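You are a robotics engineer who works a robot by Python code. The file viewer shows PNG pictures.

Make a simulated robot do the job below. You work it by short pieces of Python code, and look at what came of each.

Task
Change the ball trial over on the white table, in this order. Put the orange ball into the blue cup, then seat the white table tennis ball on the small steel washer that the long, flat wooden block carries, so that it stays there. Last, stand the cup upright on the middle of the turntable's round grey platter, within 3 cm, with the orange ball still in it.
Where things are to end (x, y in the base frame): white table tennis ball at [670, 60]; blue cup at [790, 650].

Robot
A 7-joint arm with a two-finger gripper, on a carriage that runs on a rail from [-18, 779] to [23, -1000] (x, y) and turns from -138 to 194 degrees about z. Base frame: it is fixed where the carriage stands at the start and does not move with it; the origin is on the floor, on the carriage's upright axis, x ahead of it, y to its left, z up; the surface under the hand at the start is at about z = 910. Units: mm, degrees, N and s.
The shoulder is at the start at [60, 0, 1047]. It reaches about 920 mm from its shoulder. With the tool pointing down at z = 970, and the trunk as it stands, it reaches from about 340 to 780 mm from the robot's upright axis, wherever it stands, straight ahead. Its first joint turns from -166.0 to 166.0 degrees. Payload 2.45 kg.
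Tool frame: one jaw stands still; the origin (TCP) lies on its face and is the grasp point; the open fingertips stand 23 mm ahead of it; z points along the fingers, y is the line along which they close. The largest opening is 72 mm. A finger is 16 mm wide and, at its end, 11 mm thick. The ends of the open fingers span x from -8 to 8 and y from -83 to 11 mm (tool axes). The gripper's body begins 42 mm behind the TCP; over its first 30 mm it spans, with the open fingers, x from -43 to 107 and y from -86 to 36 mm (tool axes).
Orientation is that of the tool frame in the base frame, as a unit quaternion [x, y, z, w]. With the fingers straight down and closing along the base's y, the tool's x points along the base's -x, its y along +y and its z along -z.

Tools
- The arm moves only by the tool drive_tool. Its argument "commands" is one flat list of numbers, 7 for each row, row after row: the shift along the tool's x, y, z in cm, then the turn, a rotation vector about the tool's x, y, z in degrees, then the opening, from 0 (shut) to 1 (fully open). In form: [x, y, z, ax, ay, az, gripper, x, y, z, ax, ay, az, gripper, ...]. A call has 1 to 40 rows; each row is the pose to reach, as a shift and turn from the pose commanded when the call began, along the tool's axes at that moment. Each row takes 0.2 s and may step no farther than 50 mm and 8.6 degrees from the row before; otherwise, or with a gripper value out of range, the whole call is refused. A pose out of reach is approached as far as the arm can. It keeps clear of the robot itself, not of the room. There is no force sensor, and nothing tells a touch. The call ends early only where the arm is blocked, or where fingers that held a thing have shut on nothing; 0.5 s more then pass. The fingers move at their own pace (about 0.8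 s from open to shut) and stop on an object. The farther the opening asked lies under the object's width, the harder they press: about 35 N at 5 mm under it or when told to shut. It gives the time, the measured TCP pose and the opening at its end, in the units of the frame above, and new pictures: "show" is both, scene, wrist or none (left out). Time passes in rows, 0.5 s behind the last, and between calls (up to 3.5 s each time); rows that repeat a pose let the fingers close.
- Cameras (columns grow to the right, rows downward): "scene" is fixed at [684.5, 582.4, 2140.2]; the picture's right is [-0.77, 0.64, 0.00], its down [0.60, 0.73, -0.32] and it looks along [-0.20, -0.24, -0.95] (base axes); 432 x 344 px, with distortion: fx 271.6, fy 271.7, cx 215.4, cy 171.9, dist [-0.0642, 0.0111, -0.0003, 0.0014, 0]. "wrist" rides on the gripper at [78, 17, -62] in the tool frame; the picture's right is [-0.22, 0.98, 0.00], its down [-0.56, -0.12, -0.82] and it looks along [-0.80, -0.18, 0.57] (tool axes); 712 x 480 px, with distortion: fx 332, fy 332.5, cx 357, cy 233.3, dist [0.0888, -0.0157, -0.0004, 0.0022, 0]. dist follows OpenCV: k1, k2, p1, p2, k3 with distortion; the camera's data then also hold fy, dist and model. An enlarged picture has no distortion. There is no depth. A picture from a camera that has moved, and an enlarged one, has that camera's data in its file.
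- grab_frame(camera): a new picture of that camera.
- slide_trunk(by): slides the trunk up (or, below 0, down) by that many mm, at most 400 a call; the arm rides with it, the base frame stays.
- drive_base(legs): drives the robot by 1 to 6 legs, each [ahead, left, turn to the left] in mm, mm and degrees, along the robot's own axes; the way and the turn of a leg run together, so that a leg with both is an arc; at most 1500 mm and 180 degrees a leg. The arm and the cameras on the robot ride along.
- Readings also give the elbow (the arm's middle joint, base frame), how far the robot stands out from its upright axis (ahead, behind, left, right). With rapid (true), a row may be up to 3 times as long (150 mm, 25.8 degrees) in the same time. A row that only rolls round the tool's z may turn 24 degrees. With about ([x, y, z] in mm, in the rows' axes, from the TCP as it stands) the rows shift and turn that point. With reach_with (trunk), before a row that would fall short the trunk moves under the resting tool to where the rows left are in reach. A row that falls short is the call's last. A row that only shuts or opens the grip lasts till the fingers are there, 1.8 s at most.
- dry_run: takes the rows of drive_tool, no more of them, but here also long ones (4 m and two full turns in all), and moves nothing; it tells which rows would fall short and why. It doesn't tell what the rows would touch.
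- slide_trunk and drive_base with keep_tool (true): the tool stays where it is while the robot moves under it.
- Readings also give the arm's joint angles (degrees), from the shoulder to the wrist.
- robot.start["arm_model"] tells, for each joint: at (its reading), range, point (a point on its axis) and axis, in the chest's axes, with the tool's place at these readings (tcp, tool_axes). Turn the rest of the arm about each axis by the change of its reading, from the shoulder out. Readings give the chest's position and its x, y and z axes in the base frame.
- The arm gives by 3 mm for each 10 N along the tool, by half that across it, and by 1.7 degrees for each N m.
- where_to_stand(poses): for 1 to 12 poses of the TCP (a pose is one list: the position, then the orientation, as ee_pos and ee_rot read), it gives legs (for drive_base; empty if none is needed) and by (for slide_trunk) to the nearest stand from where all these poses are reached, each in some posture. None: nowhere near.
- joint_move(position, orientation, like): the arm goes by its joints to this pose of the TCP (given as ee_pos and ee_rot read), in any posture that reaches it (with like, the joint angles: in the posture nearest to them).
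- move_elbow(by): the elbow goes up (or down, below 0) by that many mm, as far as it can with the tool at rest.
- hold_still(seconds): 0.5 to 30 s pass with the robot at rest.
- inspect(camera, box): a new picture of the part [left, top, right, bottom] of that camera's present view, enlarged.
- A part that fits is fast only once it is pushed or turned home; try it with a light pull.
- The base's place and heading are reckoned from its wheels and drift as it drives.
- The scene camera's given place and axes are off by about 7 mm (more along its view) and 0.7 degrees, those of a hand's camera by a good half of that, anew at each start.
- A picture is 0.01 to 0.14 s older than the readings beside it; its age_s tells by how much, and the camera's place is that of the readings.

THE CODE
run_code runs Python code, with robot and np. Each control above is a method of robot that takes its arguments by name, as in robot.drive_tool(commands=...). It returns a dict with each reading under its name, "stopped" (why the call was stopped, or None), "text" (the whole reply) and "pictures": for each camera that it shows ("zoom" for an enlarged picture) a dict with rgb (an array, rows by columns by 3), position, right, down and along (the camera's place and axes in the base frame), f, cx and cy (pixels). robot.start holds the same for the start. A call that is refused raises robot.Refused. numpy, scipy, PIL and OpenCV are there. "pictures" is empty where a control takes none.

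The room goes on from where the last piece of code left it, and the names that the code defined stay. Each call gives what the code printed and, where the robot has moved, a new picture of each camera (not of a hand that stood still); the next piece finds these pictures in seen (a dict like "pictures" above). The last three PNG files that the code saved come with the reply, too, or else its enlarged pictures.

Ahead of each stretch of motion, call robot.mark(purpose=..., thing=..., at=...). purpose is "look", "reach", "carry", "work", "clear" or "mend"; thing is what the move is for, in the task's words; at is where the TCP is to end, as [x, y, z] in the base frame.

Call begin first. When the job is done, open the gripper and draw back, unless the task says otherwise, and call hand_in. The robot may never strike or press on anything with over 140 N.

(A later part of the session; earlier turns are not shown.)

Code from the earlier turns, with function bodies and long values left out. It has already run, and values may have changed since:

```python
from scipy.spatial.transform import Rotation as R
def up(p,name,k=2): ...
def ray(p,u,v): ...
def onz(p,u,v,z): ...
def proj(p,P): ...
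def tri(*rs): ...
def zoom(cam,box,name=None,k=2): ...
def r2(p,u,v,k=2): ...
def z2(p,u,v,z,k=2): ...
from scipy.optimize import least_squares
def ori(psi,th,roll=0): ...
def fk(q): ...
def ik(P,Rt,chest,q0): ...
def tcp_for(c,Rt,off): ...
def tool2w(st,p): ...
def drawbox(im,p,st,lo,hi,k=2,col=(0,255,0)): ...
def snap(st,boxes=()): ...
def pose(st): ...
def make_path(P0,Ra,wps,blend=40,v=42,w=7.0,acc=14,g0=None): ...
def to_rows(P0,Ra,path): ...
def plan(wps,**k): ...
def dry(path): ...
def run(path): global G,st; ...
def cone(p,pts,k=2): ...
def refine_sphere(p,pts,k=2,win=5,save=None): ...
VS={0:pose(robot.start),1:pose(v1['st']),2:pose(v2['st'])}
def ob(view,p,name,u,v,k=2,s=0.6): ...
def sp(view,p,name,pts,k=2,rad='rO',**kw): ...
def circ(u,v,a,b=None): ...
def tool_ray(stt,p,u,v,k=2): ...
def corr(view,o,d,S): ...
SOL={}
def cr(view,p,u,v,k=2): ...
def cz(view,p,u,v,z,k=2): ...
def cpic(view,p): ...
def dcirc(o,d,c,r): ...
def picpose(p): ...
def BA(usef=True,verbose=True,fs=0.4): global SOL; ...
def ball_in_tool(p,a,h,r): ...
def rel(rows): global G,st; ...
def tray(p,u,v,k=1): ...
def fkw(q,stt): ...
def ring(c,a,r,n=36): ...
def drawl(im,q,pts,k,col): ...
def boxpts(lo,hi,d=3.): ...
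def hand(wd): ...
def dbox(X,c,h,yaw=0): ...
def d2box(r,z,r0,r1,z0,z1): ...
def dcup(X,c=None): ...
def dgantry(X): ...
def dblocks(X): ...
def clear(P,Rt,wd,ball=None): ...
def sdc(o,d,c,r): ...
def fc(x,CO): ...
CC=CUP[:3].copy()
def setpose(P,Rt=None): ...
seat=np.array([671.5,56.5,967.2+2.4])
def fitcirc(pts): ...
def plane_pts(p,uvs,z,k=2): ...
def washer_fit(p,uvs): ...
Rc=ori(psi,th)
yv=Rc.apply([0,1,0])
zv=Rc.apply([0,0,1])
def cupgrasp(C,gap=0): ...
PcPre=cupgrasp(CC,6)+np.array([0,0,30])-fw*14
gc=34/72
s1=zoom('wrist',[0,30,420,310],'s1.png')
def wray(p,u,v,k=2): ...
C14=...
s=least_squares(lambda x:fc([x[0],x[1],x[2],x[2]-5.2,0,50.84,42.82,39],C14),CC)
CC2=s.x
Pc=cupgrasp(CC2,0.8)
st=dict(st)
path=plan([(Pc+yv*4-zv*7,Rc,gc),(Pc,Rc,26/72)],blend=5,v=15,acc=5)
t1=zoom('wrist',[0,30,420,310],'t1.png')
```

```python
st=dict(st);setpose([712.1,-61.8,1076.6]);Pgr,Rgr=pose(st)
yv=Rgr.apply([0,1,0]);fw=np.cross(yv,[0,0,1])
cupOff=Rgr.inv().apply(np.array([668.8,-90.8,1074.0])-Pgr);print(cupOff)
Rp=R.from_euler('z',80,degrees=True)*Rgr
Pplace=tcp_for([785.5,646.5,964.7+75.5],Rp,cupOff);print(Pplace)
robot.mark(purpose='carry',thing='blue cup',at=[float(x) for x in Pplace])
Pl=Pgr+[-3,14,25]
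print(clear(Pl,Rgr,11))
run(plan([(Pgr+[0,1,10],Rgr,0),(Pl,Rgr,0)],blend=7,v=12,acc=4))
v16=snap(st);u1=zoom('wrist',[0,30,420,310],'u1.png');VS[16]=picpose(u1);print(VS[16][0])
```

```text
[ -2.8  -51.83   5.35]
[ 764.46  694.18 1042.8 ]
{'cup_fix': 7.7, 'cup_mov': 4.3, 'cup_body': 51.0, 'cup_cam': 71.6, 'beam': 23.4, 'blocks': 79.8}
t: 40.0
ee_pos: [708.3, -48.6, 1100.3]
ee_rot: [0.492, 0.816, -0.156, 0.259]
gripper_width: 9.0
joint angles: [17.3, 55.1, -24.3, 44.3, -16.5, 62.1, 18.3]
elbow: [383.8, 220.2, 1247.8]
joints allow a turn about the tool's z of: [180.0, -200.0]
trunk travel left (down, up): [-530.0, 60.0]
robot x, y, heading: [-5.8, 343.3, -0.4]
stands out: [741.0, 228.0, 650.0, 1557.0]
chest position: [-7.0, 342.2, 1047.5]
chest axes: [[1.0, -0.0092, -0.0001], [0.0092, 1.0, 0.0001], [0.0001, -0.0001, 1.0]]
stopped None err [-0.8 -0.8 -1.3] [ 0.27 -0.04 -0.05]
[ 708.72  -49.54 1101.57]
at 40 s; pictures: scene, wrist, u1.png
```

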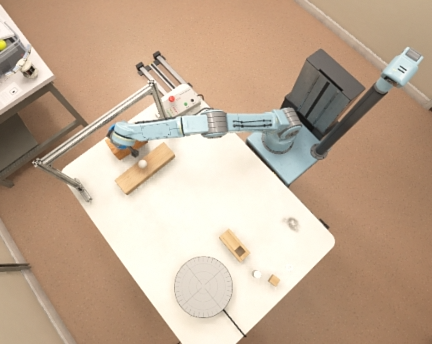

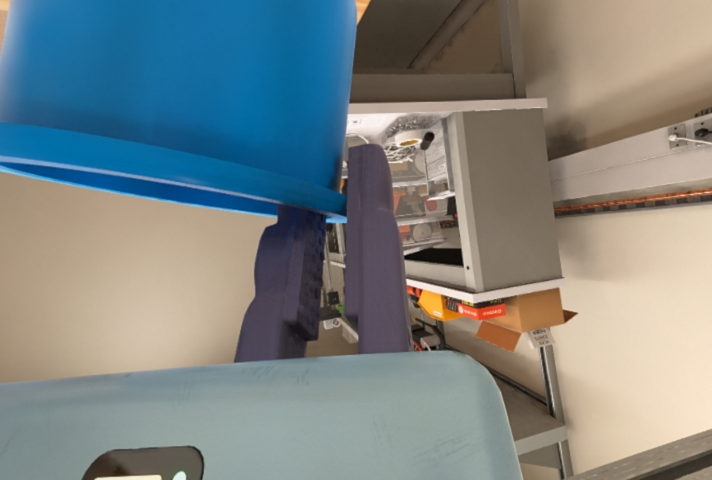

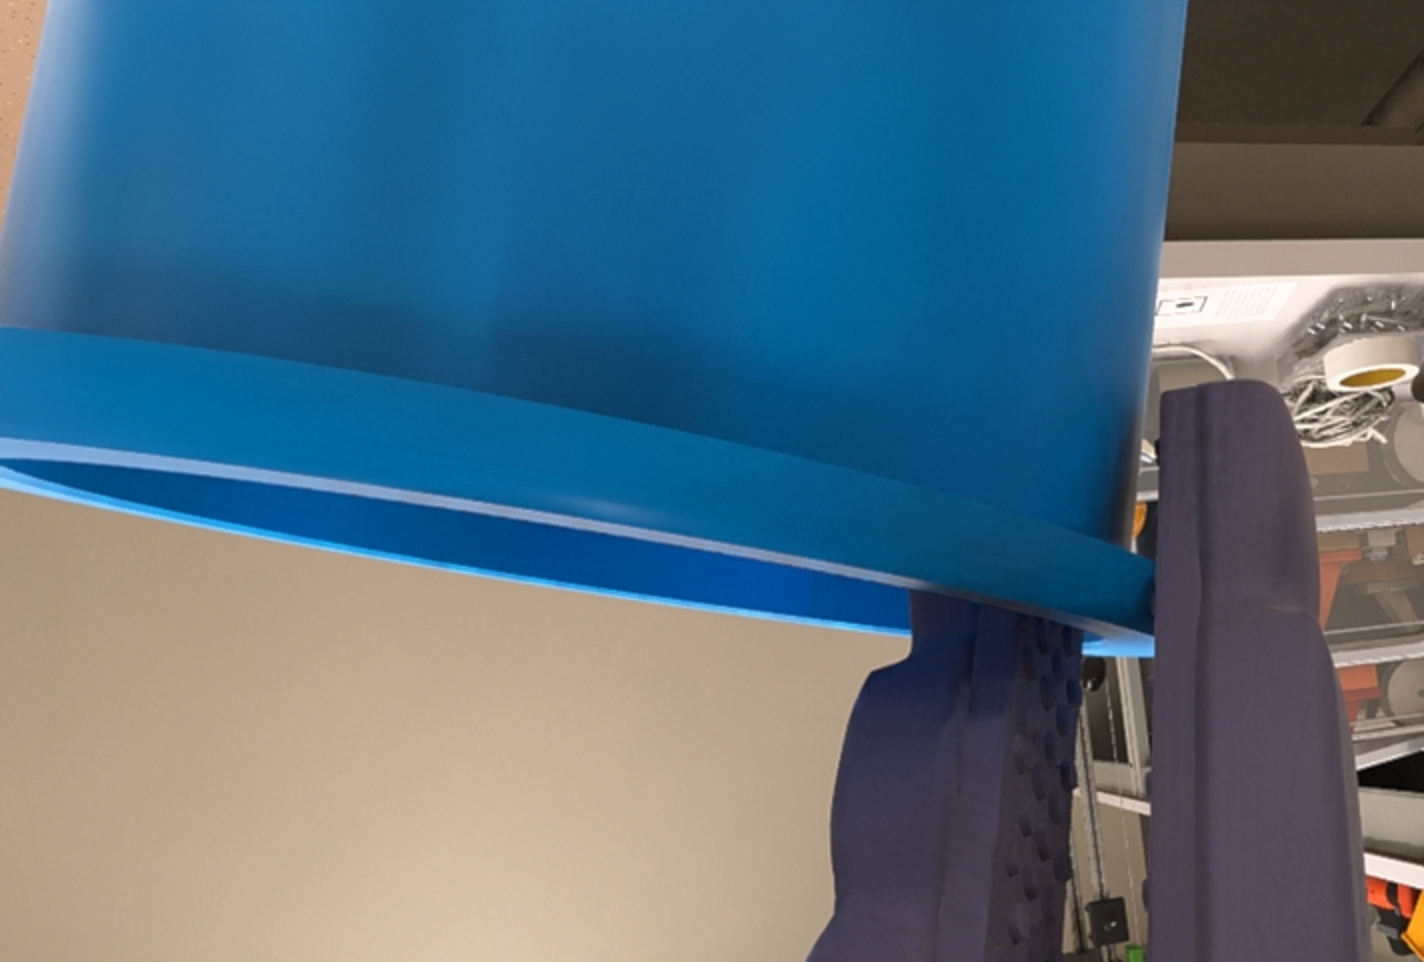

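```python
def cupfit(p,pts,x0):
    rs=[(n,wray(p,*uv)) for n,l in pts.items() for uv in l]
    def f(x):
        Q=R.from_rotvec(np.radians([x[3],x[4],0])).inv();out=[]
        for n,(o,d) in rs:
            o=Q.apply(o-x[:3]);d=Q.apply(d)
            if n=='wall':
                nn=np.array([-d[1],d[0]]);nn/=np.linalg.norm(nn);t=-(o[:2]@d[:2])/(d[:2]@d[:2]);z=o[2]+t*d[2]
                out.append((abs(o[:2]@nn)-(44.2+0.026*(z+6)))*.5)
            else:
                z,r={'top':(-.3,50.54),'lipb':(-5.2,50.84),'in':(-.3,42.82)}[n];out.append(sdc(o,d,[0,0,z],r))
        return out
    s=least_squares(f,x0);return s.x,np.abs(s.fun).max()
def cupbase(x):
    Q=R.from_rotvec(np.radians([x[3],x[4],0]));return x[:3]+Q.apply(ring(np.array([0,0,-75.]),np.array([0,0,1.]),39.2,73))
x15,e=cupfit(t1,{'lipb':[(0,618),(300,577),(600,553),(900,543),(1115,552)],'in':[(50,738),(400,686),(700,655),(400,722),(800,687),(1110,637)],'top':[(100,754),(500,722),(820,691)],'wall':[(1041,10),(1080,270),(1113,520)]},[668.5,-91,1074,0,0]);print(x15,e,cupbase(x15)[:,2].min())
x16,e=cupfit(u1,{'lipb':[(0,326),(300,361),(600,416),(900,480),(1130,551)],'in':[(5,462),(300,486),(600,532),(900,585),(300,538),(600,590),(900,628),(1100,640)],'top':[(0,490),(300,547),(600,596),(900,636),(1130,657)],'wall':[(1186,10),(1164,250),(1134,530),(45,10),(3,235)]},[666,-77,1087,6,-11]);print(x16,e,cupbase(x16)[:,2].min(),cupbase(x16)[cupbase(x16)[:,2].argmin()])
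u2=zoom('scene',[85,100,165,165],'u2.png',3)
u3=zoom('wrist',[0,30,420,310],'u3.png')
```

```text
[ 668.73  -90.93 1074.07    0.33   -0.24] 0.5010456814691849 998.7952529323339
[ 665.26  -76.02 1088.07    2.87  -14.2 ] 0.4292836766254202 1005.6495832493687 [ 646.72  -81.03 1005.65]
at 40 s; pictures: u2.png, u3.png
```

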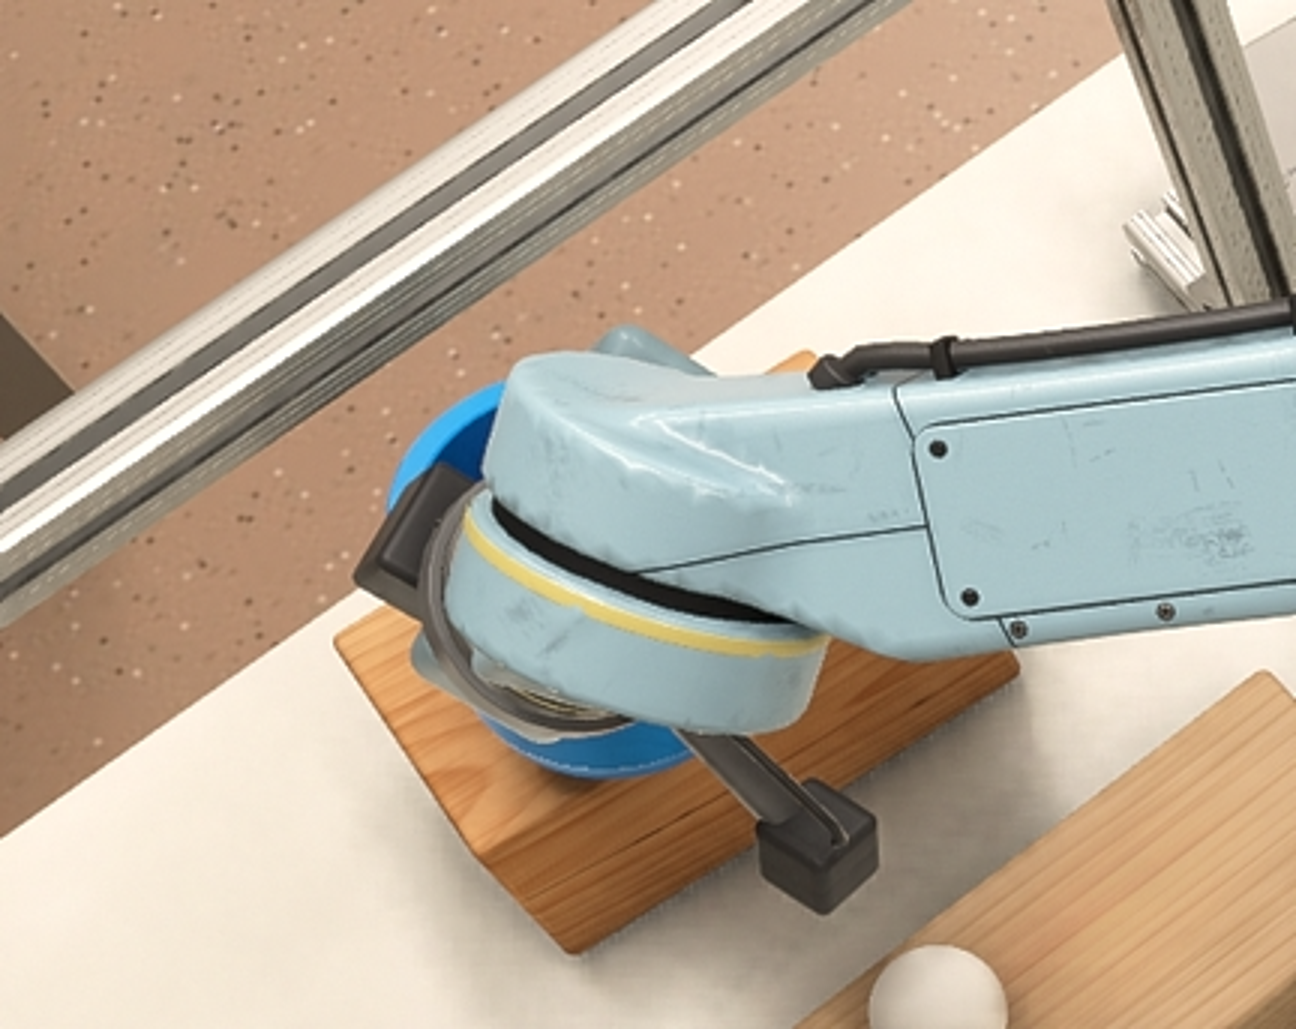

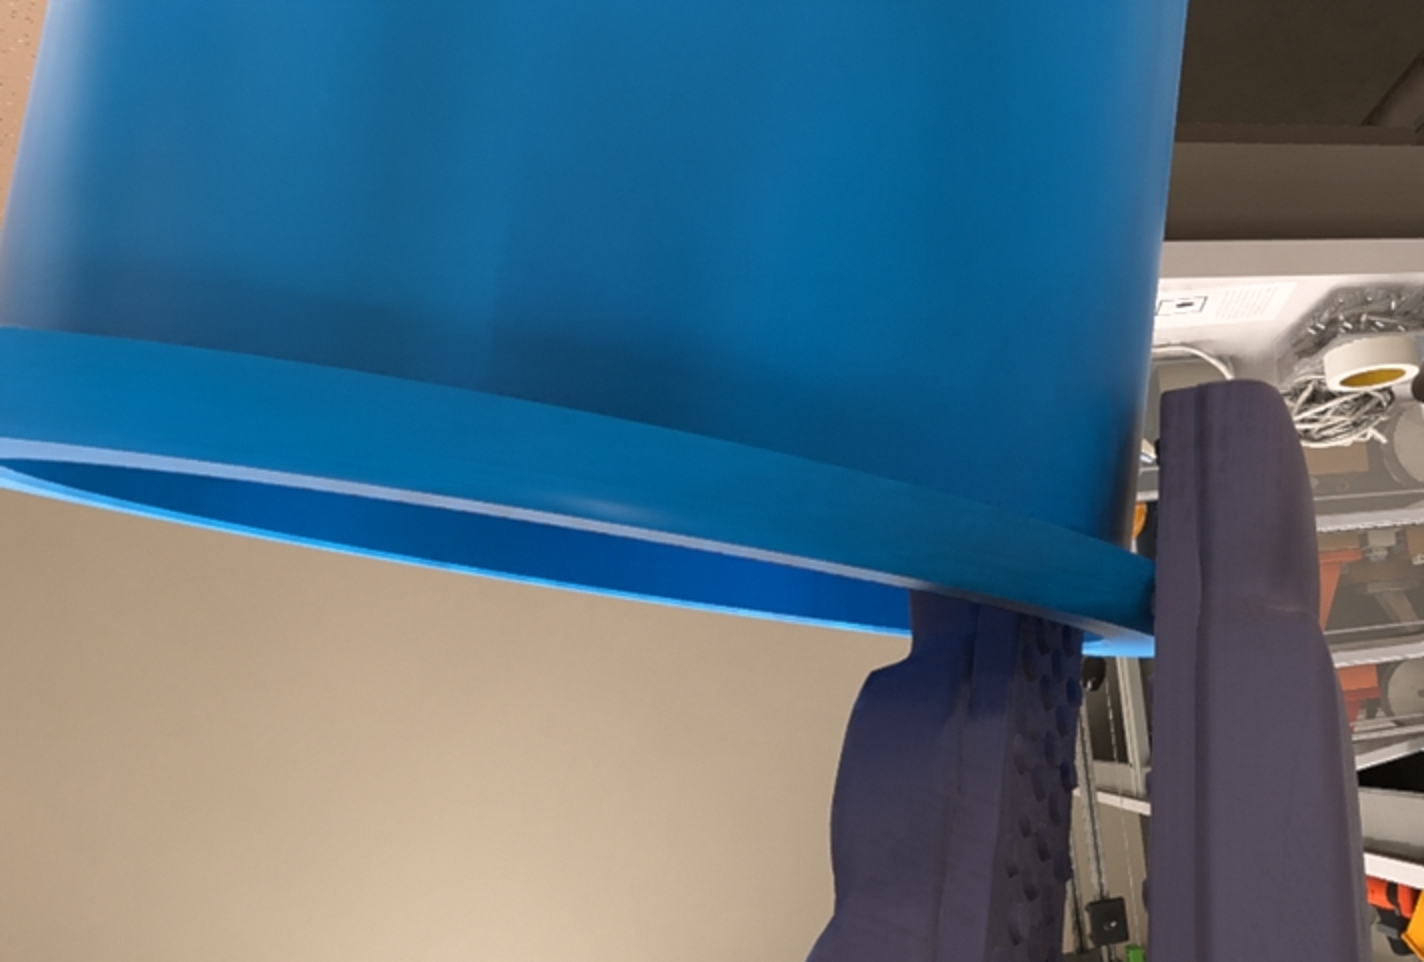

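```python
P16,R16=VS[16];Qc=R.from_rotvec(np.radians([x16[3],x16[4],0]))
H=hand(10.2)
for k in ('fix','mov'):
    X=Qc.inv().apply(P16+R16.apply(H[k]+[0,-1.2,0])-x16[:3]);dd_=dcup(X,np.zeros(3));m=X[:,2]<-8;print(k,dd_.min(),dd_[m].min())
cT=R16.inv().apply(x16[:3]-P16);cA=R16.inv().apply(Qc.apply([0,0,1]));bT=cT-75*cA
Rlev=Qc.inv()*R16
def yawd(a): return R.from_euler('z',a,degrees=True)
PL=np.array([785.,646.,964.7])
Rp=yawd(95)*Rlev
Phov=tcp_for(PL+[0,0,24],Rp,bT)
st=dict(st);setpose([708.5,-49,1101],R16)
path=plan([(np.array([688,40,1160.]),yawd(6)*R16,0),(Phov+[-14,-45,45],yawd(-6)*Rp,0),(Phov,Rp,0)],blend=[50,50],v=34,acc=7)
for P,Rt,gg in path:
    B=P+Rt.apply(ring(bT,cA,40));W=P+Rt.apply([0,0,-181.6])
    print(P,'beam',clear(P,Rt,11)['beam'],'low',round(B[:,2].min()),'toWhite',round(np.linalg.norm(B-seat,axis=1).min()-20),'reach',round(np.linalg.norm(W-[53,342,1047])))
dry(path)
```

```text
fix -1.3548017716563003 1.2581864494641337
mov 0.8767298605089096 1.2258076073894486
[ 707.85  -46.16 1102.88] beam 23.5 low 1007 toWhite 78 reach 704
[ 705.89  -37.66 1108.52] beam 27.4 low 1012 toWhite 74 reach 700
[ 702.62  -23.48 1117.92] beam 34.3 low 1022 toWhite 70 reach 693
[ 698.05   -3.63 1131.08] beam 35.4 low 1035 toWhite 68 reach 685
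[ 693.24   22.53 1145.55] beam 47.8 low 1050 toWhite 73 reach 674
[ 691.02   52.86 1154.44] beam 68.2 low 1059 toWhite 79 reach 663
[ 691.94   85.18 1156.18] beam 94.7 low 1061 toWhite 80 reach 651
[ 694.82  118.75 1153.45] beam 123.2 low 1060 toWhite 73 reach 641
[ 697.73  152.33 1150.66] beam 152.2 low 1058 toWhite 74 reach 631
[ 700.64  185.92 1147.87] beam 181.6 low 1056 toWhite 85 reach 624
[ 703.55  219.5  1145.07] beam 211.4 low 1055 toWhite 103 reach 618
[ 706.46  253.09 1142.28] beam 241.7 low 1053 toWhite 126 reach 614
[ 709.37  286.67 1139.49] beam 272.6 low 1051 toWhite 152 reach 612
[ 712.28  320.26 1136.7 ] beam 303.9 low 1050 toWhite 180 reach 611
[ 715.19  353.84 1133.9 ] beam 335.7 low 1048 toWhite 210 reach 612
[ 718.1   387.43 1131.11] beam 368.1 low 1047 toWhite 241 reach 615
[ 721.01  421.01 1128.32] beam 401.1 low 1045 toWhite 272 reach 620
[ 723.92  454.6  1125.53] beam 433.1 low 1043 toWhite 304 reach 626
[ 726.83  488.19 1122.73] beam 463.9 low 1042 toWhite 337 reach 634
[ 729.74  521.77 1119.94] beam 495.3 low 1040 toWhite 370 reach 643
[ 732.65  555.36 1117.15] beam 526.6 low 1038 toWhite 404 reach 654
[ 735.56  588.94 1114.36] beam 558.3 low 1037 toWhite 438 reach 666
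[ 739.    621.29 1109.08] beam 589.6 low 1032 toWhite 470 reach 679
[ 743.44  648.04 1098.15] beam 616.2 low 1022 toWhite 498 reach 690
[ 747.78  666.85 1085.55] beam 635.5 low 1009 toWhite 517 reach 697
[ 751.33  679.2  1074.37] beam 648.7 low 998 toWhite 530 reach 702
[ 753.56  686.38 1067.19] beam 656.5 low 991 toWhite 538 reach 705
[ 754.31  688.77 1064.8 ] beam 659.1 low 989 toWhite 541 reach 706
28 every row is in reach
at 40 s; pictures: scene, wrist
```

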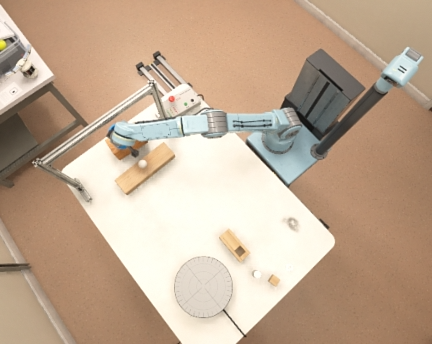

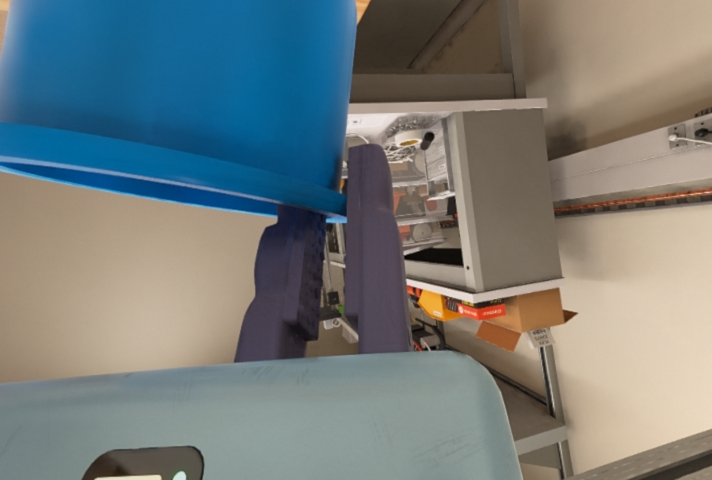

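```python
robot.mark(purpose='carry',thing='blue cup',at=[float(x) for x in tcp_for(PL,Rp,bT)])
run(path)
v17=snap(st);x1=zoom('wrist',[0,30,420,310],'x1.png');VS[17]=picpose(x1);print(VS[17][0])
x2=zoom('scene',[160,240,260,325],'x2.png',3)
x3=zoom('wrist',[300,0,712,260],'x3.png')
```

```text
t: 46.0
ee_pos: [751.0, 688.3, 1064.7]
ee_rot: [-0.305, 0.908, -0.034, 0.287]
gripper_width: 9.0
joint angles: [-28.3, 56.1, 1.9, 45.0, -29.3, 55.2, -16.5]
elbow: [366.4, 509.9, 1241.0]
joints allow a turn about the tool's z of: [220.0, -160.0]
trunk travel left (down, up): [-530.0, 60.0]
robot x, y, heading: [-5.8, 343.3, -0.4]
stands out: [790.0, 228.0, 650.0, 1557.0]
chest position: [-7.1, 342.1, 1047.5]
chest axes: [[1.0, -0.0093, 0.0], [0.0093, 1.0, 0.0001], [0.0, -0.0001, 1.0]]
stopped None err [-3.31 -0.47 -0.1 ] [0.   0.17 0.07]
[ 752.37  687.98 1064.44]
at 46 s; pictures: scene, wrist, x1.png, x2.png, x3.png
```

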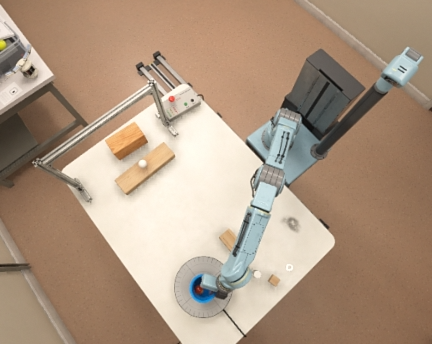

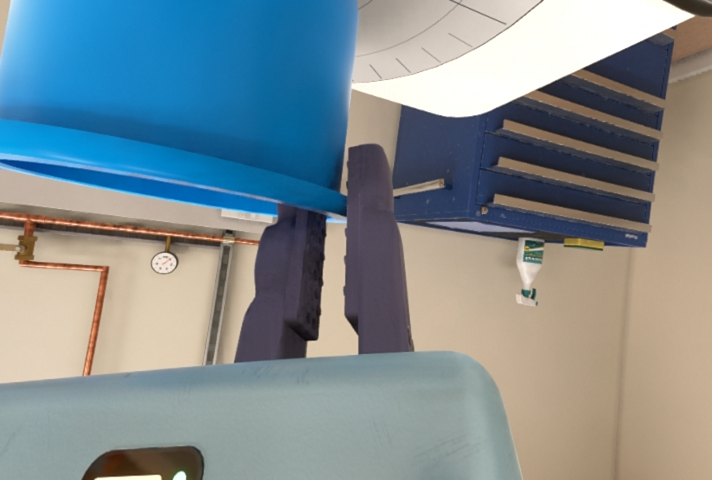

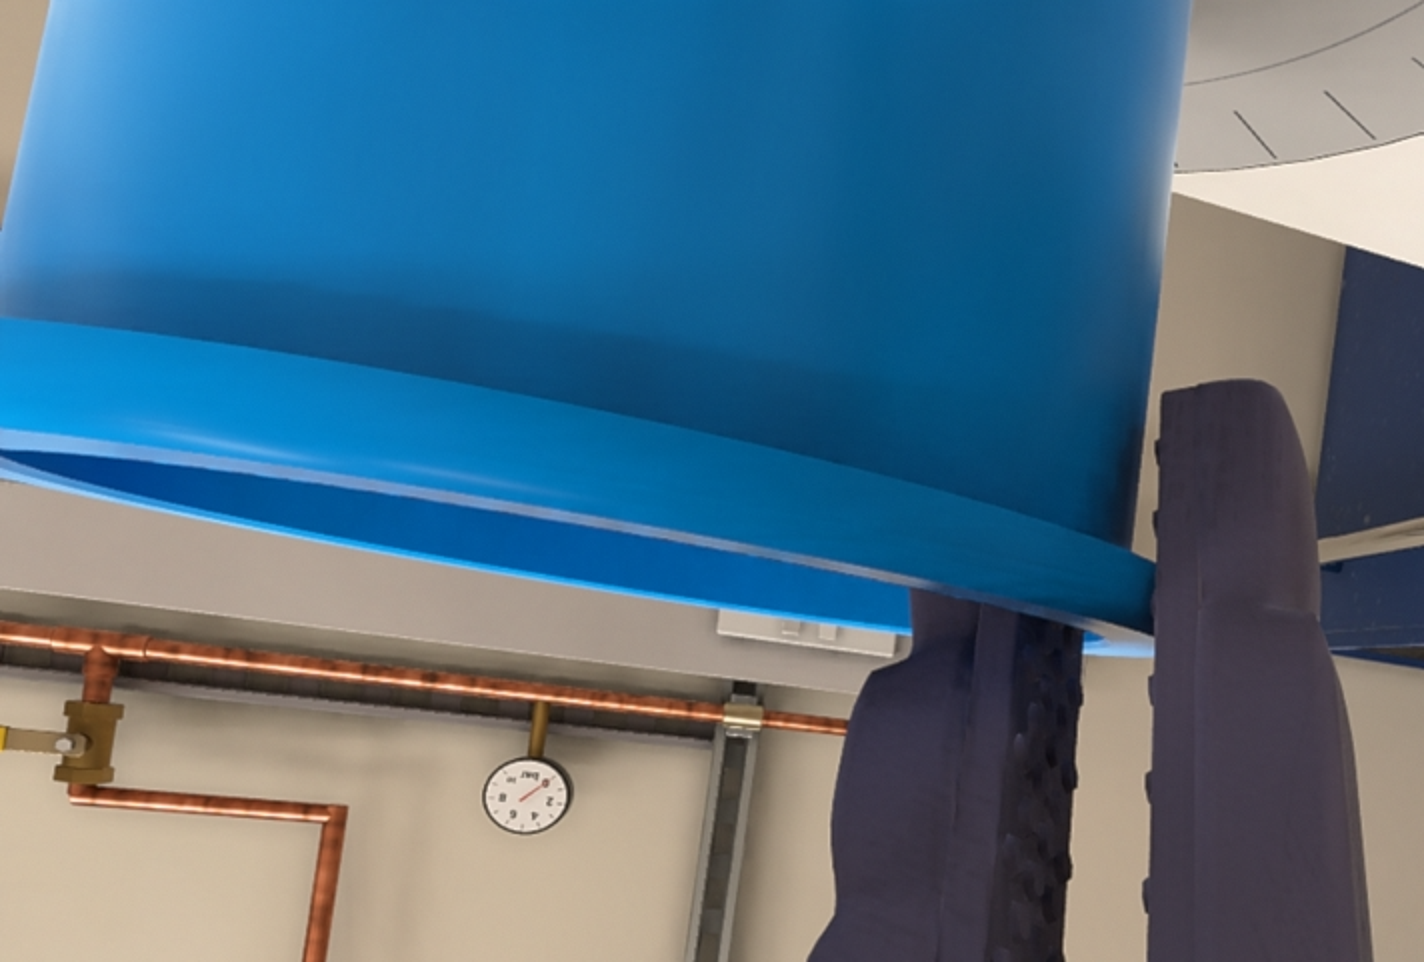

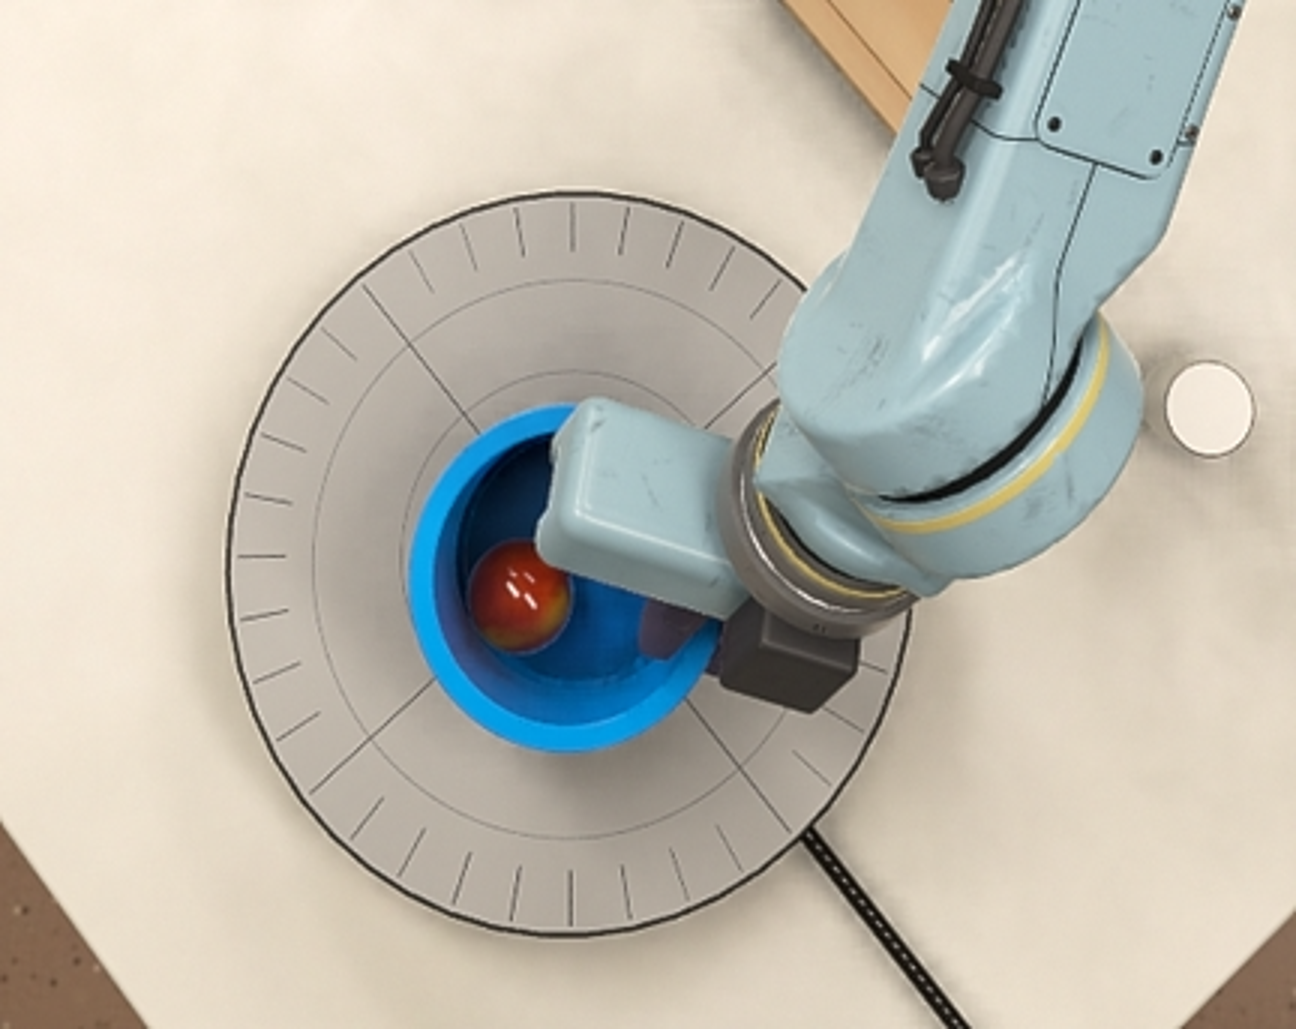

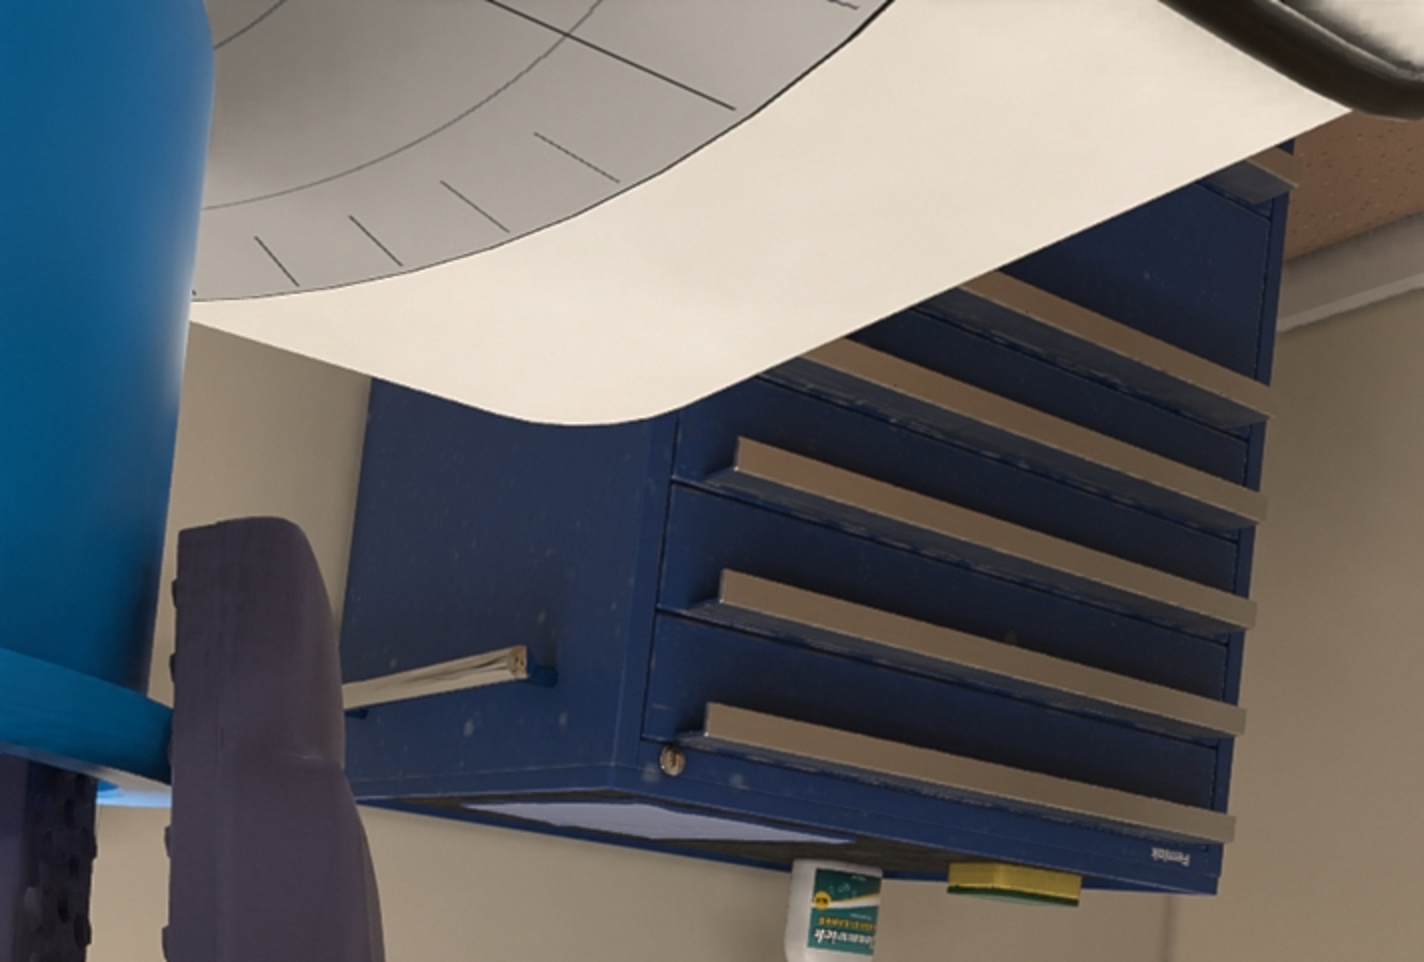

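```python
x17,e=cupfit(x1,{'lipb':[(0,317),(300,354),(600,411),(900,477),(1130,551)],'in':[(5,453),(300,479),(600,527),(900,583),(300,532),(600,586),(900,626),(1100,640)],'top':[(0,481),(300,541),(600,592),(900,634),(1130,657)],'wall':[(1190,10),(1166,250),(1135,530),(47,10),(4,228)]},[784,645,1064,0,0]);B=cupbase(x17);print(x17,e,B.mean(0),B[:,2].min())
ticks=[(10,(858,9)),(0,(735,108)),(-10,(619,181)),(-20,(509,232)),(-30,(402,265)),(-40,(298,285)),(-50,(195,294))]
rt=np.linalg.norm(SOL['p3']-SOL['p2'])/2;a0=np.degrees(np.arctan2(*(SOL['p3']-SOL['p2'])[1::-1]));print(rt,a0)
def f(x):
    return np.concatenate([np.cross(x[:3]+rt*np.array([np.cos(np.radians(a0+x[3]+t)),np.sin(np.radians(a0+x[3]+t)),0])-wray(x3,*uv)[0],wray(x3,*uv)[1])/.15 for t,uv in ticks]+[[x[3]/.3],(x[:2]-SOL['plat'][:2])/2])
s=least_squares(f,[785,646,965,0]);print(s.x,np.abs(s.fun).max());PL2=s.x[:3]
```

```text
[ 782.96  645.13 1062.87    0.41    0.34] 0.45956817992112337 [782.07 645.95 987.88] 987.50819088747
114.63511118984971 91.23528614204162
[786.31 645.58 964.61  -0.03] 1.0416439852057806
at 46 s; pictures: none, as the robot has not moved
```

```python
st=dict(st);setpose(*VS[17]);P0,Ra=pose(st)
robot.mark(purpose='carry',thing='blue cup',at=[float(x) for x in P0+[3.5,0,-24.3]])
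run(plan([(P0+[3.3,0,-14],Ra,0),(P0+[3.5,0,-24.3],Ra,0)],blend=7,v=10,acc=3))
y1=zoom('wrist',[0,30,420,310],'y1.png');VS[18]=picpose(y1);print(VS[18][0])
y3=zoom('wrist',[300,0,712,260],'y3.png')
```

```text
t: 47.3
ee_pos: [752.7, 688.9, 1040.3]
ee_rot: [-0.305, 0.907, -0.035, 0.287]
gripper_width: 9.0
joint angles: [-28.4, 57.3, 1.7, 46.8, -28.9, 51.7, -14.5]
elbow: [372.0, 512.3, 1233.2]
joints allow a turn about the tool's z of: [220.0, -170.0]
trunk travel left (down, up): [-530.0, 60.0]
robot x, y, heading: [-5.8, 343.4, -0.4]
stands out: [792.0, 228.0, 650.0, 1557.0]
chest position: [-7.2, 342.2, 1047.5]
chest axes: [[1.0, -0.0092, 0.0001], [0.0092, 1.0, 0.0], [-0.0001, 0.0, 1.0]]
stopped None err [-3.17  0.92  0.16] [-0.12 -0.11  0.12]
[ 753.51  687.88 1041.28]
at 47 s; pictures: scene, wrist, y1.png, y3.png
```

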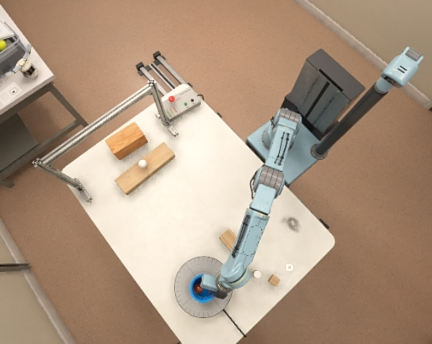

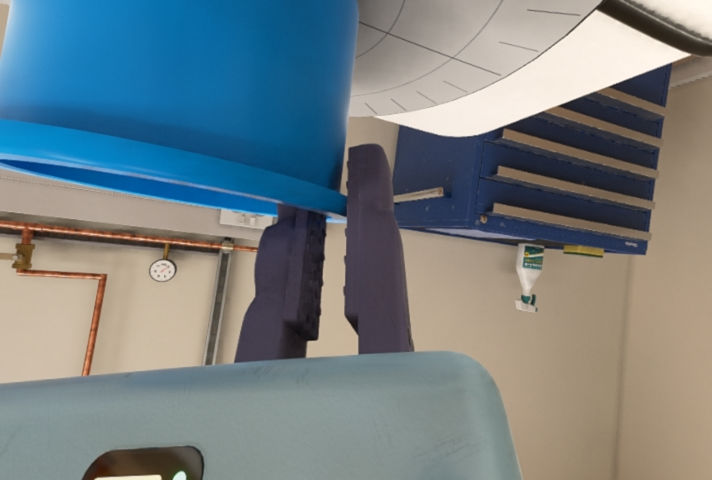

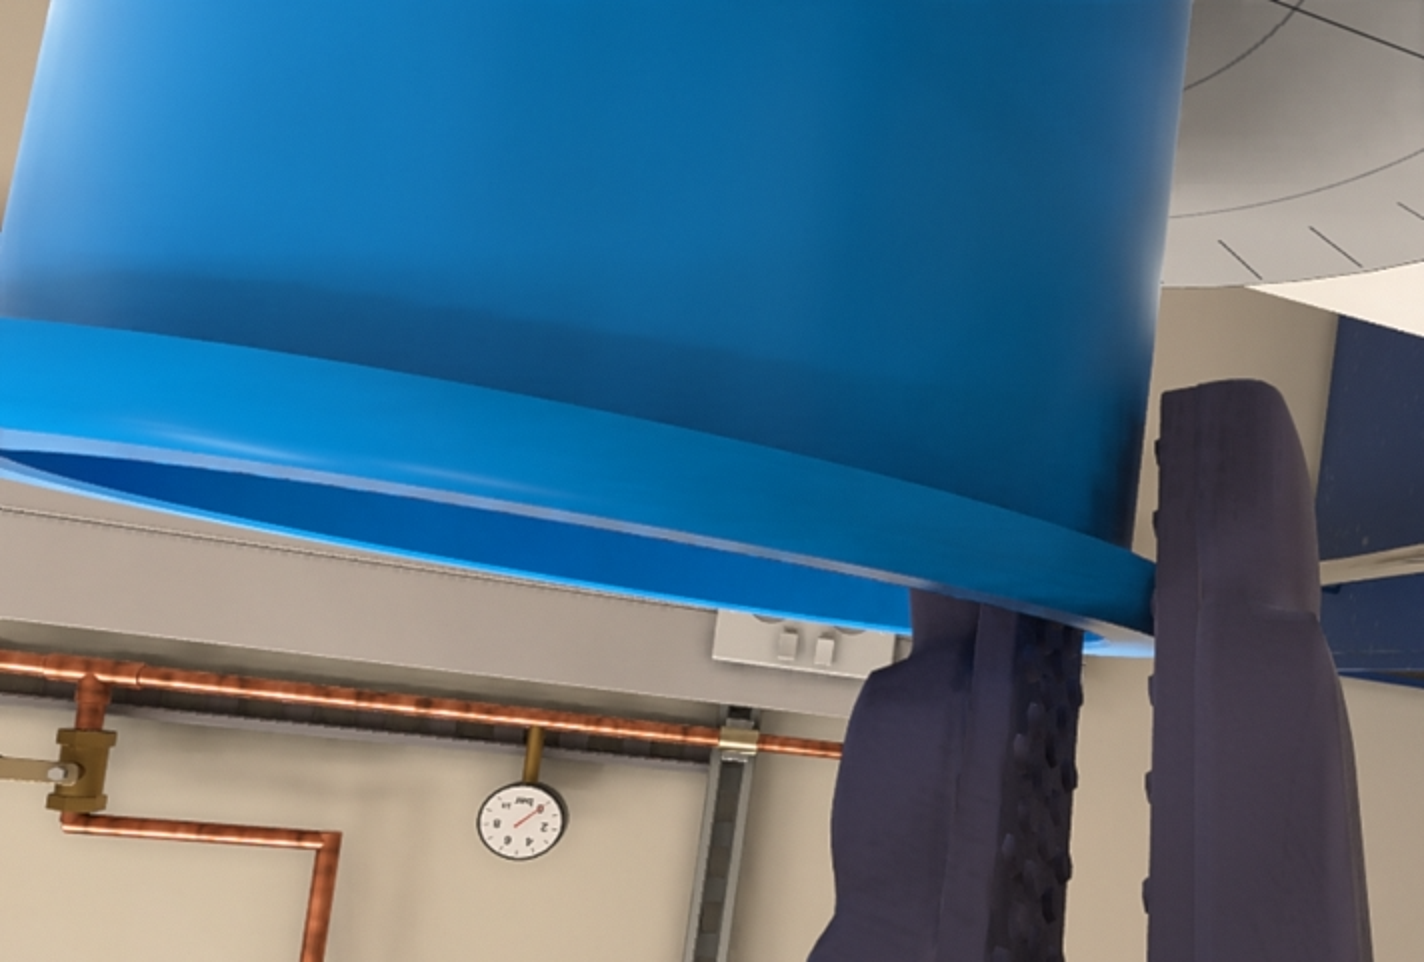

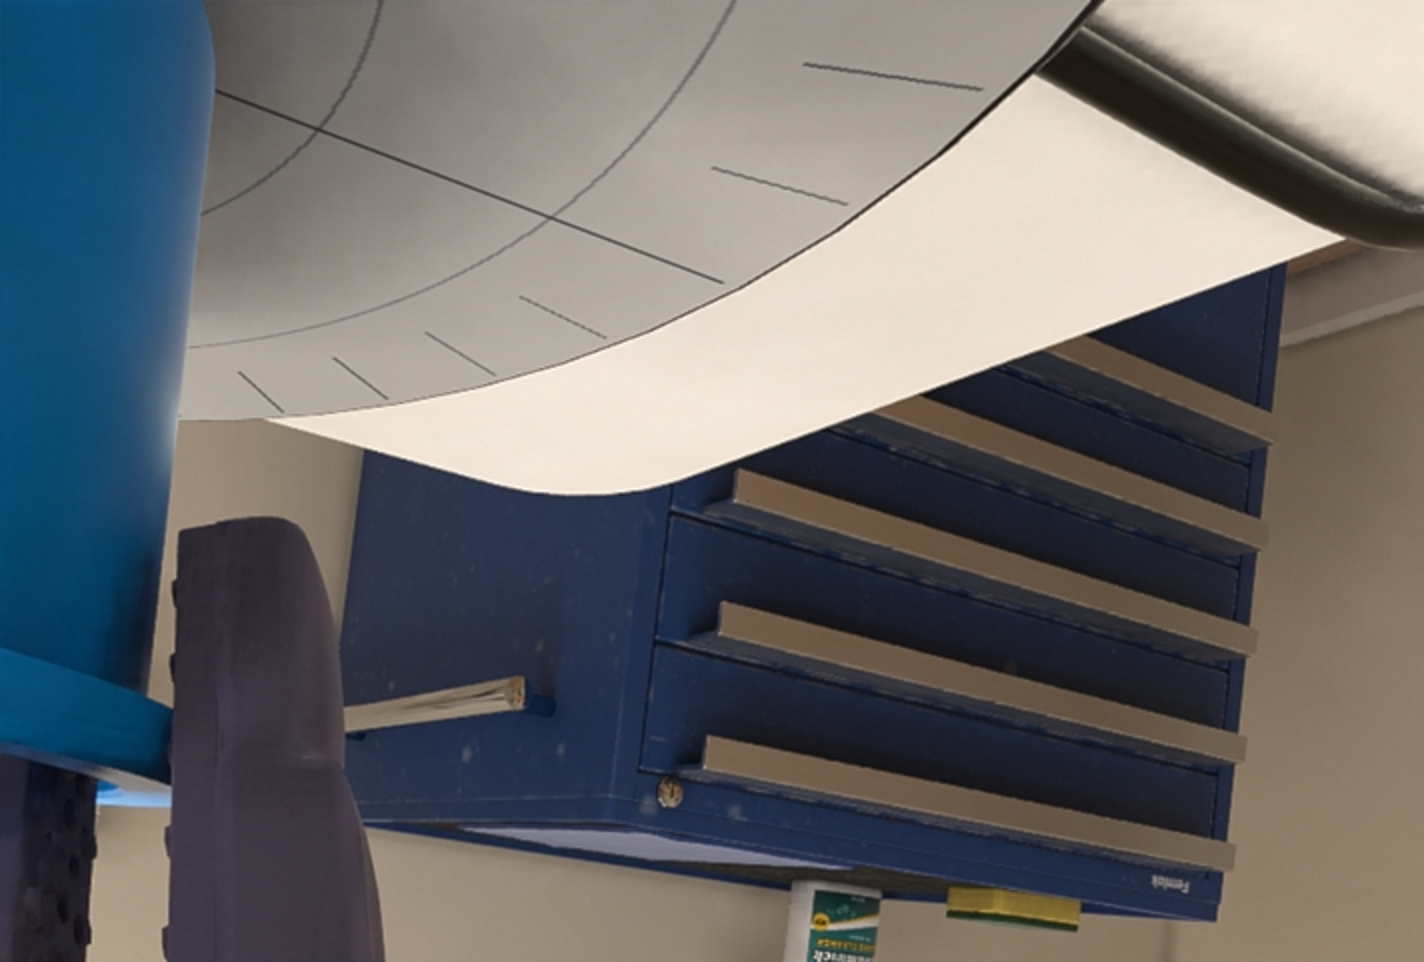

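```python
ticks=[(20,(982,89)),(10,(848,205)),(0,(723,283)),(-10,(606,338)),(-20,(495,375)),(-30,(387,399)),(-40,(283,411))]
def f(x):
    return np.concatenate([np.cross(x[:3]+rt*np.array([np.cos(np.radians(a0+x[3]+t)),np.sin(np.radians(a0+x[3]+t)),0])-wray(y3,*uv)[0],wray(y3,*uv)[1])/.15 for t,uv in ticks]+[[x[3]/.3],(x[:2]-SOL['plat'][:2])/2])
s=least_squares(f,[785,646,965,0]);print(s.x,np.abs(s.fun).max())
cT=VS[17][1].inv().apply(x17[:3]-VS[17][0]);CC=VS[18][0]+VS[18][1].apply(cT);print('rim centre',CC,'gap',CC[2]-75-s.x[2])
st=dict(st);setpose(*VS[18]);P0,Ra=pose(st);yv=Ra.apply([0,1,0]);zv=Ra.apply([0,0,1])
go=22/72
Pend=P0+yv*6-zv*120+[0,0,25]
path=[(P0,Ra,go)]+make_path(P0,Ra,[(P0+yv*6-zv*3,Ra,go),(P0+yv*6-zv*45,Ra,go),(Pend,Ra,1.0)],blend=[3,20],v=30,acc=7,g0=go)
for P,Rt,gg in path:
    c=clear(P,Rt,gg*72+2);print(P,round(gg*72),{k:v for k,v in c.items() if 'cup' in k})
dry(path)
```

```text
[785.16 644.94 964.88  -0.29] 0.9657441638529942
rim centre [ 784.06  645.   1039.75] gap -0.1294292464423279
[ 753.51  687.88 1041.28] 22 {'cup_fix': -0.5, 'cup_mov': 12.0, 'cup_body': 30.9, 'cup_cam': 50.9}
[ 751.41  689.86 1041.75] 22 {'cup_fix': 1.9, 'cup_mov': 9.9, 'cup_body': 32.2, 'cup_cam': 53.0}
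[ 746.    691.88 1046.52] 22 {'cup_fix': 5.3, 'cup_mov': 7.1, 'cup_body': 38.5, 'cup_cam': 59.2}
[ 738.1   690.26 1058.7 ] 22 {'cup_fix': 6.2, 'cup_mov': 7.4, 'cup_body': 52.5, 'cup_cam': 70.1}
[ 727.53  688.09 1076.03] 24 {'cup_fix': 17.7, 'cup_mov': 19.0, 'cup_body': 72.4, 'cup_cam': 86.9}
[ 715.89  685.7  1099.13] 34 {'cup_fix': 41.1, 'cup_mov': 44.4, 'cup_body': 98.2, 'cup_cam': 109.2}
[ 704.99  683.46 1122.64] 48 {'cup_fix': 65.9, 'cup_mov': 71.1, 'cup_body': 124.1, 'cup_cam': 132.5}
[ 696.42  681.71 1141.13] 58 {'cup_fix': 85.6, 'cup_mov': 92.1, 'cup_body': 144.5, 'cup_cam': 151.5}
[ 690.3   680.45 1154.34] 66 {'cup_fix': 99.7, 'cup_mov': 107.1, 'cup_body': 159.0, 'cup_cam': 165.2}
[ 686.62  679.7  1162.26] 70 {'cup_fix': 108.3, 'cup_mov': 116.2, 'cup_body': 167.8, 'cup_cam': 173.6}
[ 685.4   679.44 1164.9 ] 72 {'cup_fix': 111.1, 'cup_mov': 119.3, 'cup_body': 170.7, 'cup_cam': 176.3}
11 every row is in reach
at 47 s; pictures: scene, wrist
```

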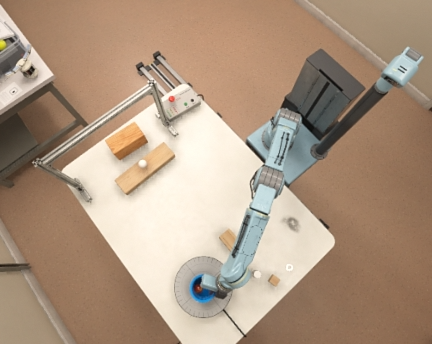

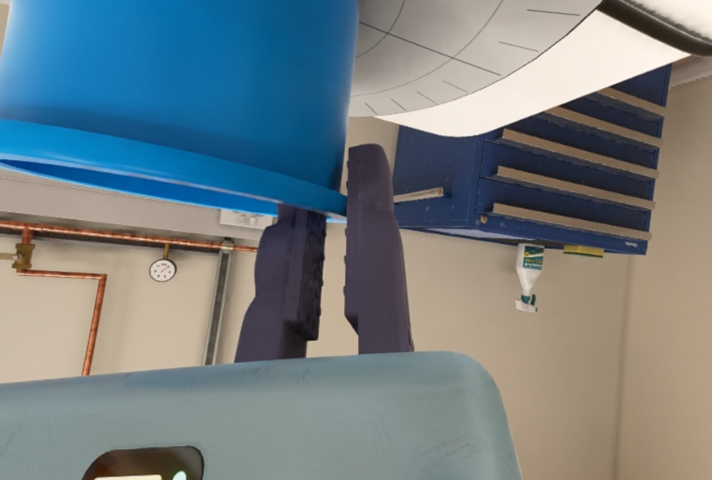

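```python
go=25/72
path=[(P0,Ra,go)]+make_path(P0,Ra,[(P0+yv*6.5-zv*3,Ra,go),(P0+yv*6.5-zv*55,Ra,go),(Pend,Ra,1.0)],blend=[3,15],v=30,acc=7,g0=go)
robot.mark(purpose='clear',thing='blue cup',at=[float(x) for x in Pend])
run(path)
zz1=zoom('scene',[160,240,260,325],'zz1.png',3)
zz2=zoom('scene',[95,80,215,205],'zz2.png',3)
zz3=zoom('scene',[205,200,315,305],'zz3.png',2)
```

```text
t: 50.3
ee_pos: [685.4, 681.1, 1164.1]
ee_rot: [-0.303, 0.907, -0.035, 0.29]
gripper_width: 69.5
joint angles: [-31.0, 41.0, 0.7, 57.9, -30.0, 57.8, -15.3]
elbow: [307.5, 493.8, 1330.8]
joints allow a turn about the tool's z of: [230.0, -170.0]
trunk travel left (down, up): [-530.0, 60.0]
robot x, y, heading: [-5.8, 343.3, -0.4]
stands out: [751.0, 228.0, 650.0, 1557.0]
chest position: [-7.2, 342.3, 1047.5]
chest axes: [[1.0, -0.0092, 0.0001], [0.0092, 1.0, 0.0], [-0.0001, 0.0, 1.0]]
stopped None err [ 0.    1.66 -0.8 ] [ 0.1  -0.44 -0.02]
at 50 s; pictures: scene, wrist, zz1.png, zz2.png, zz3.png
```

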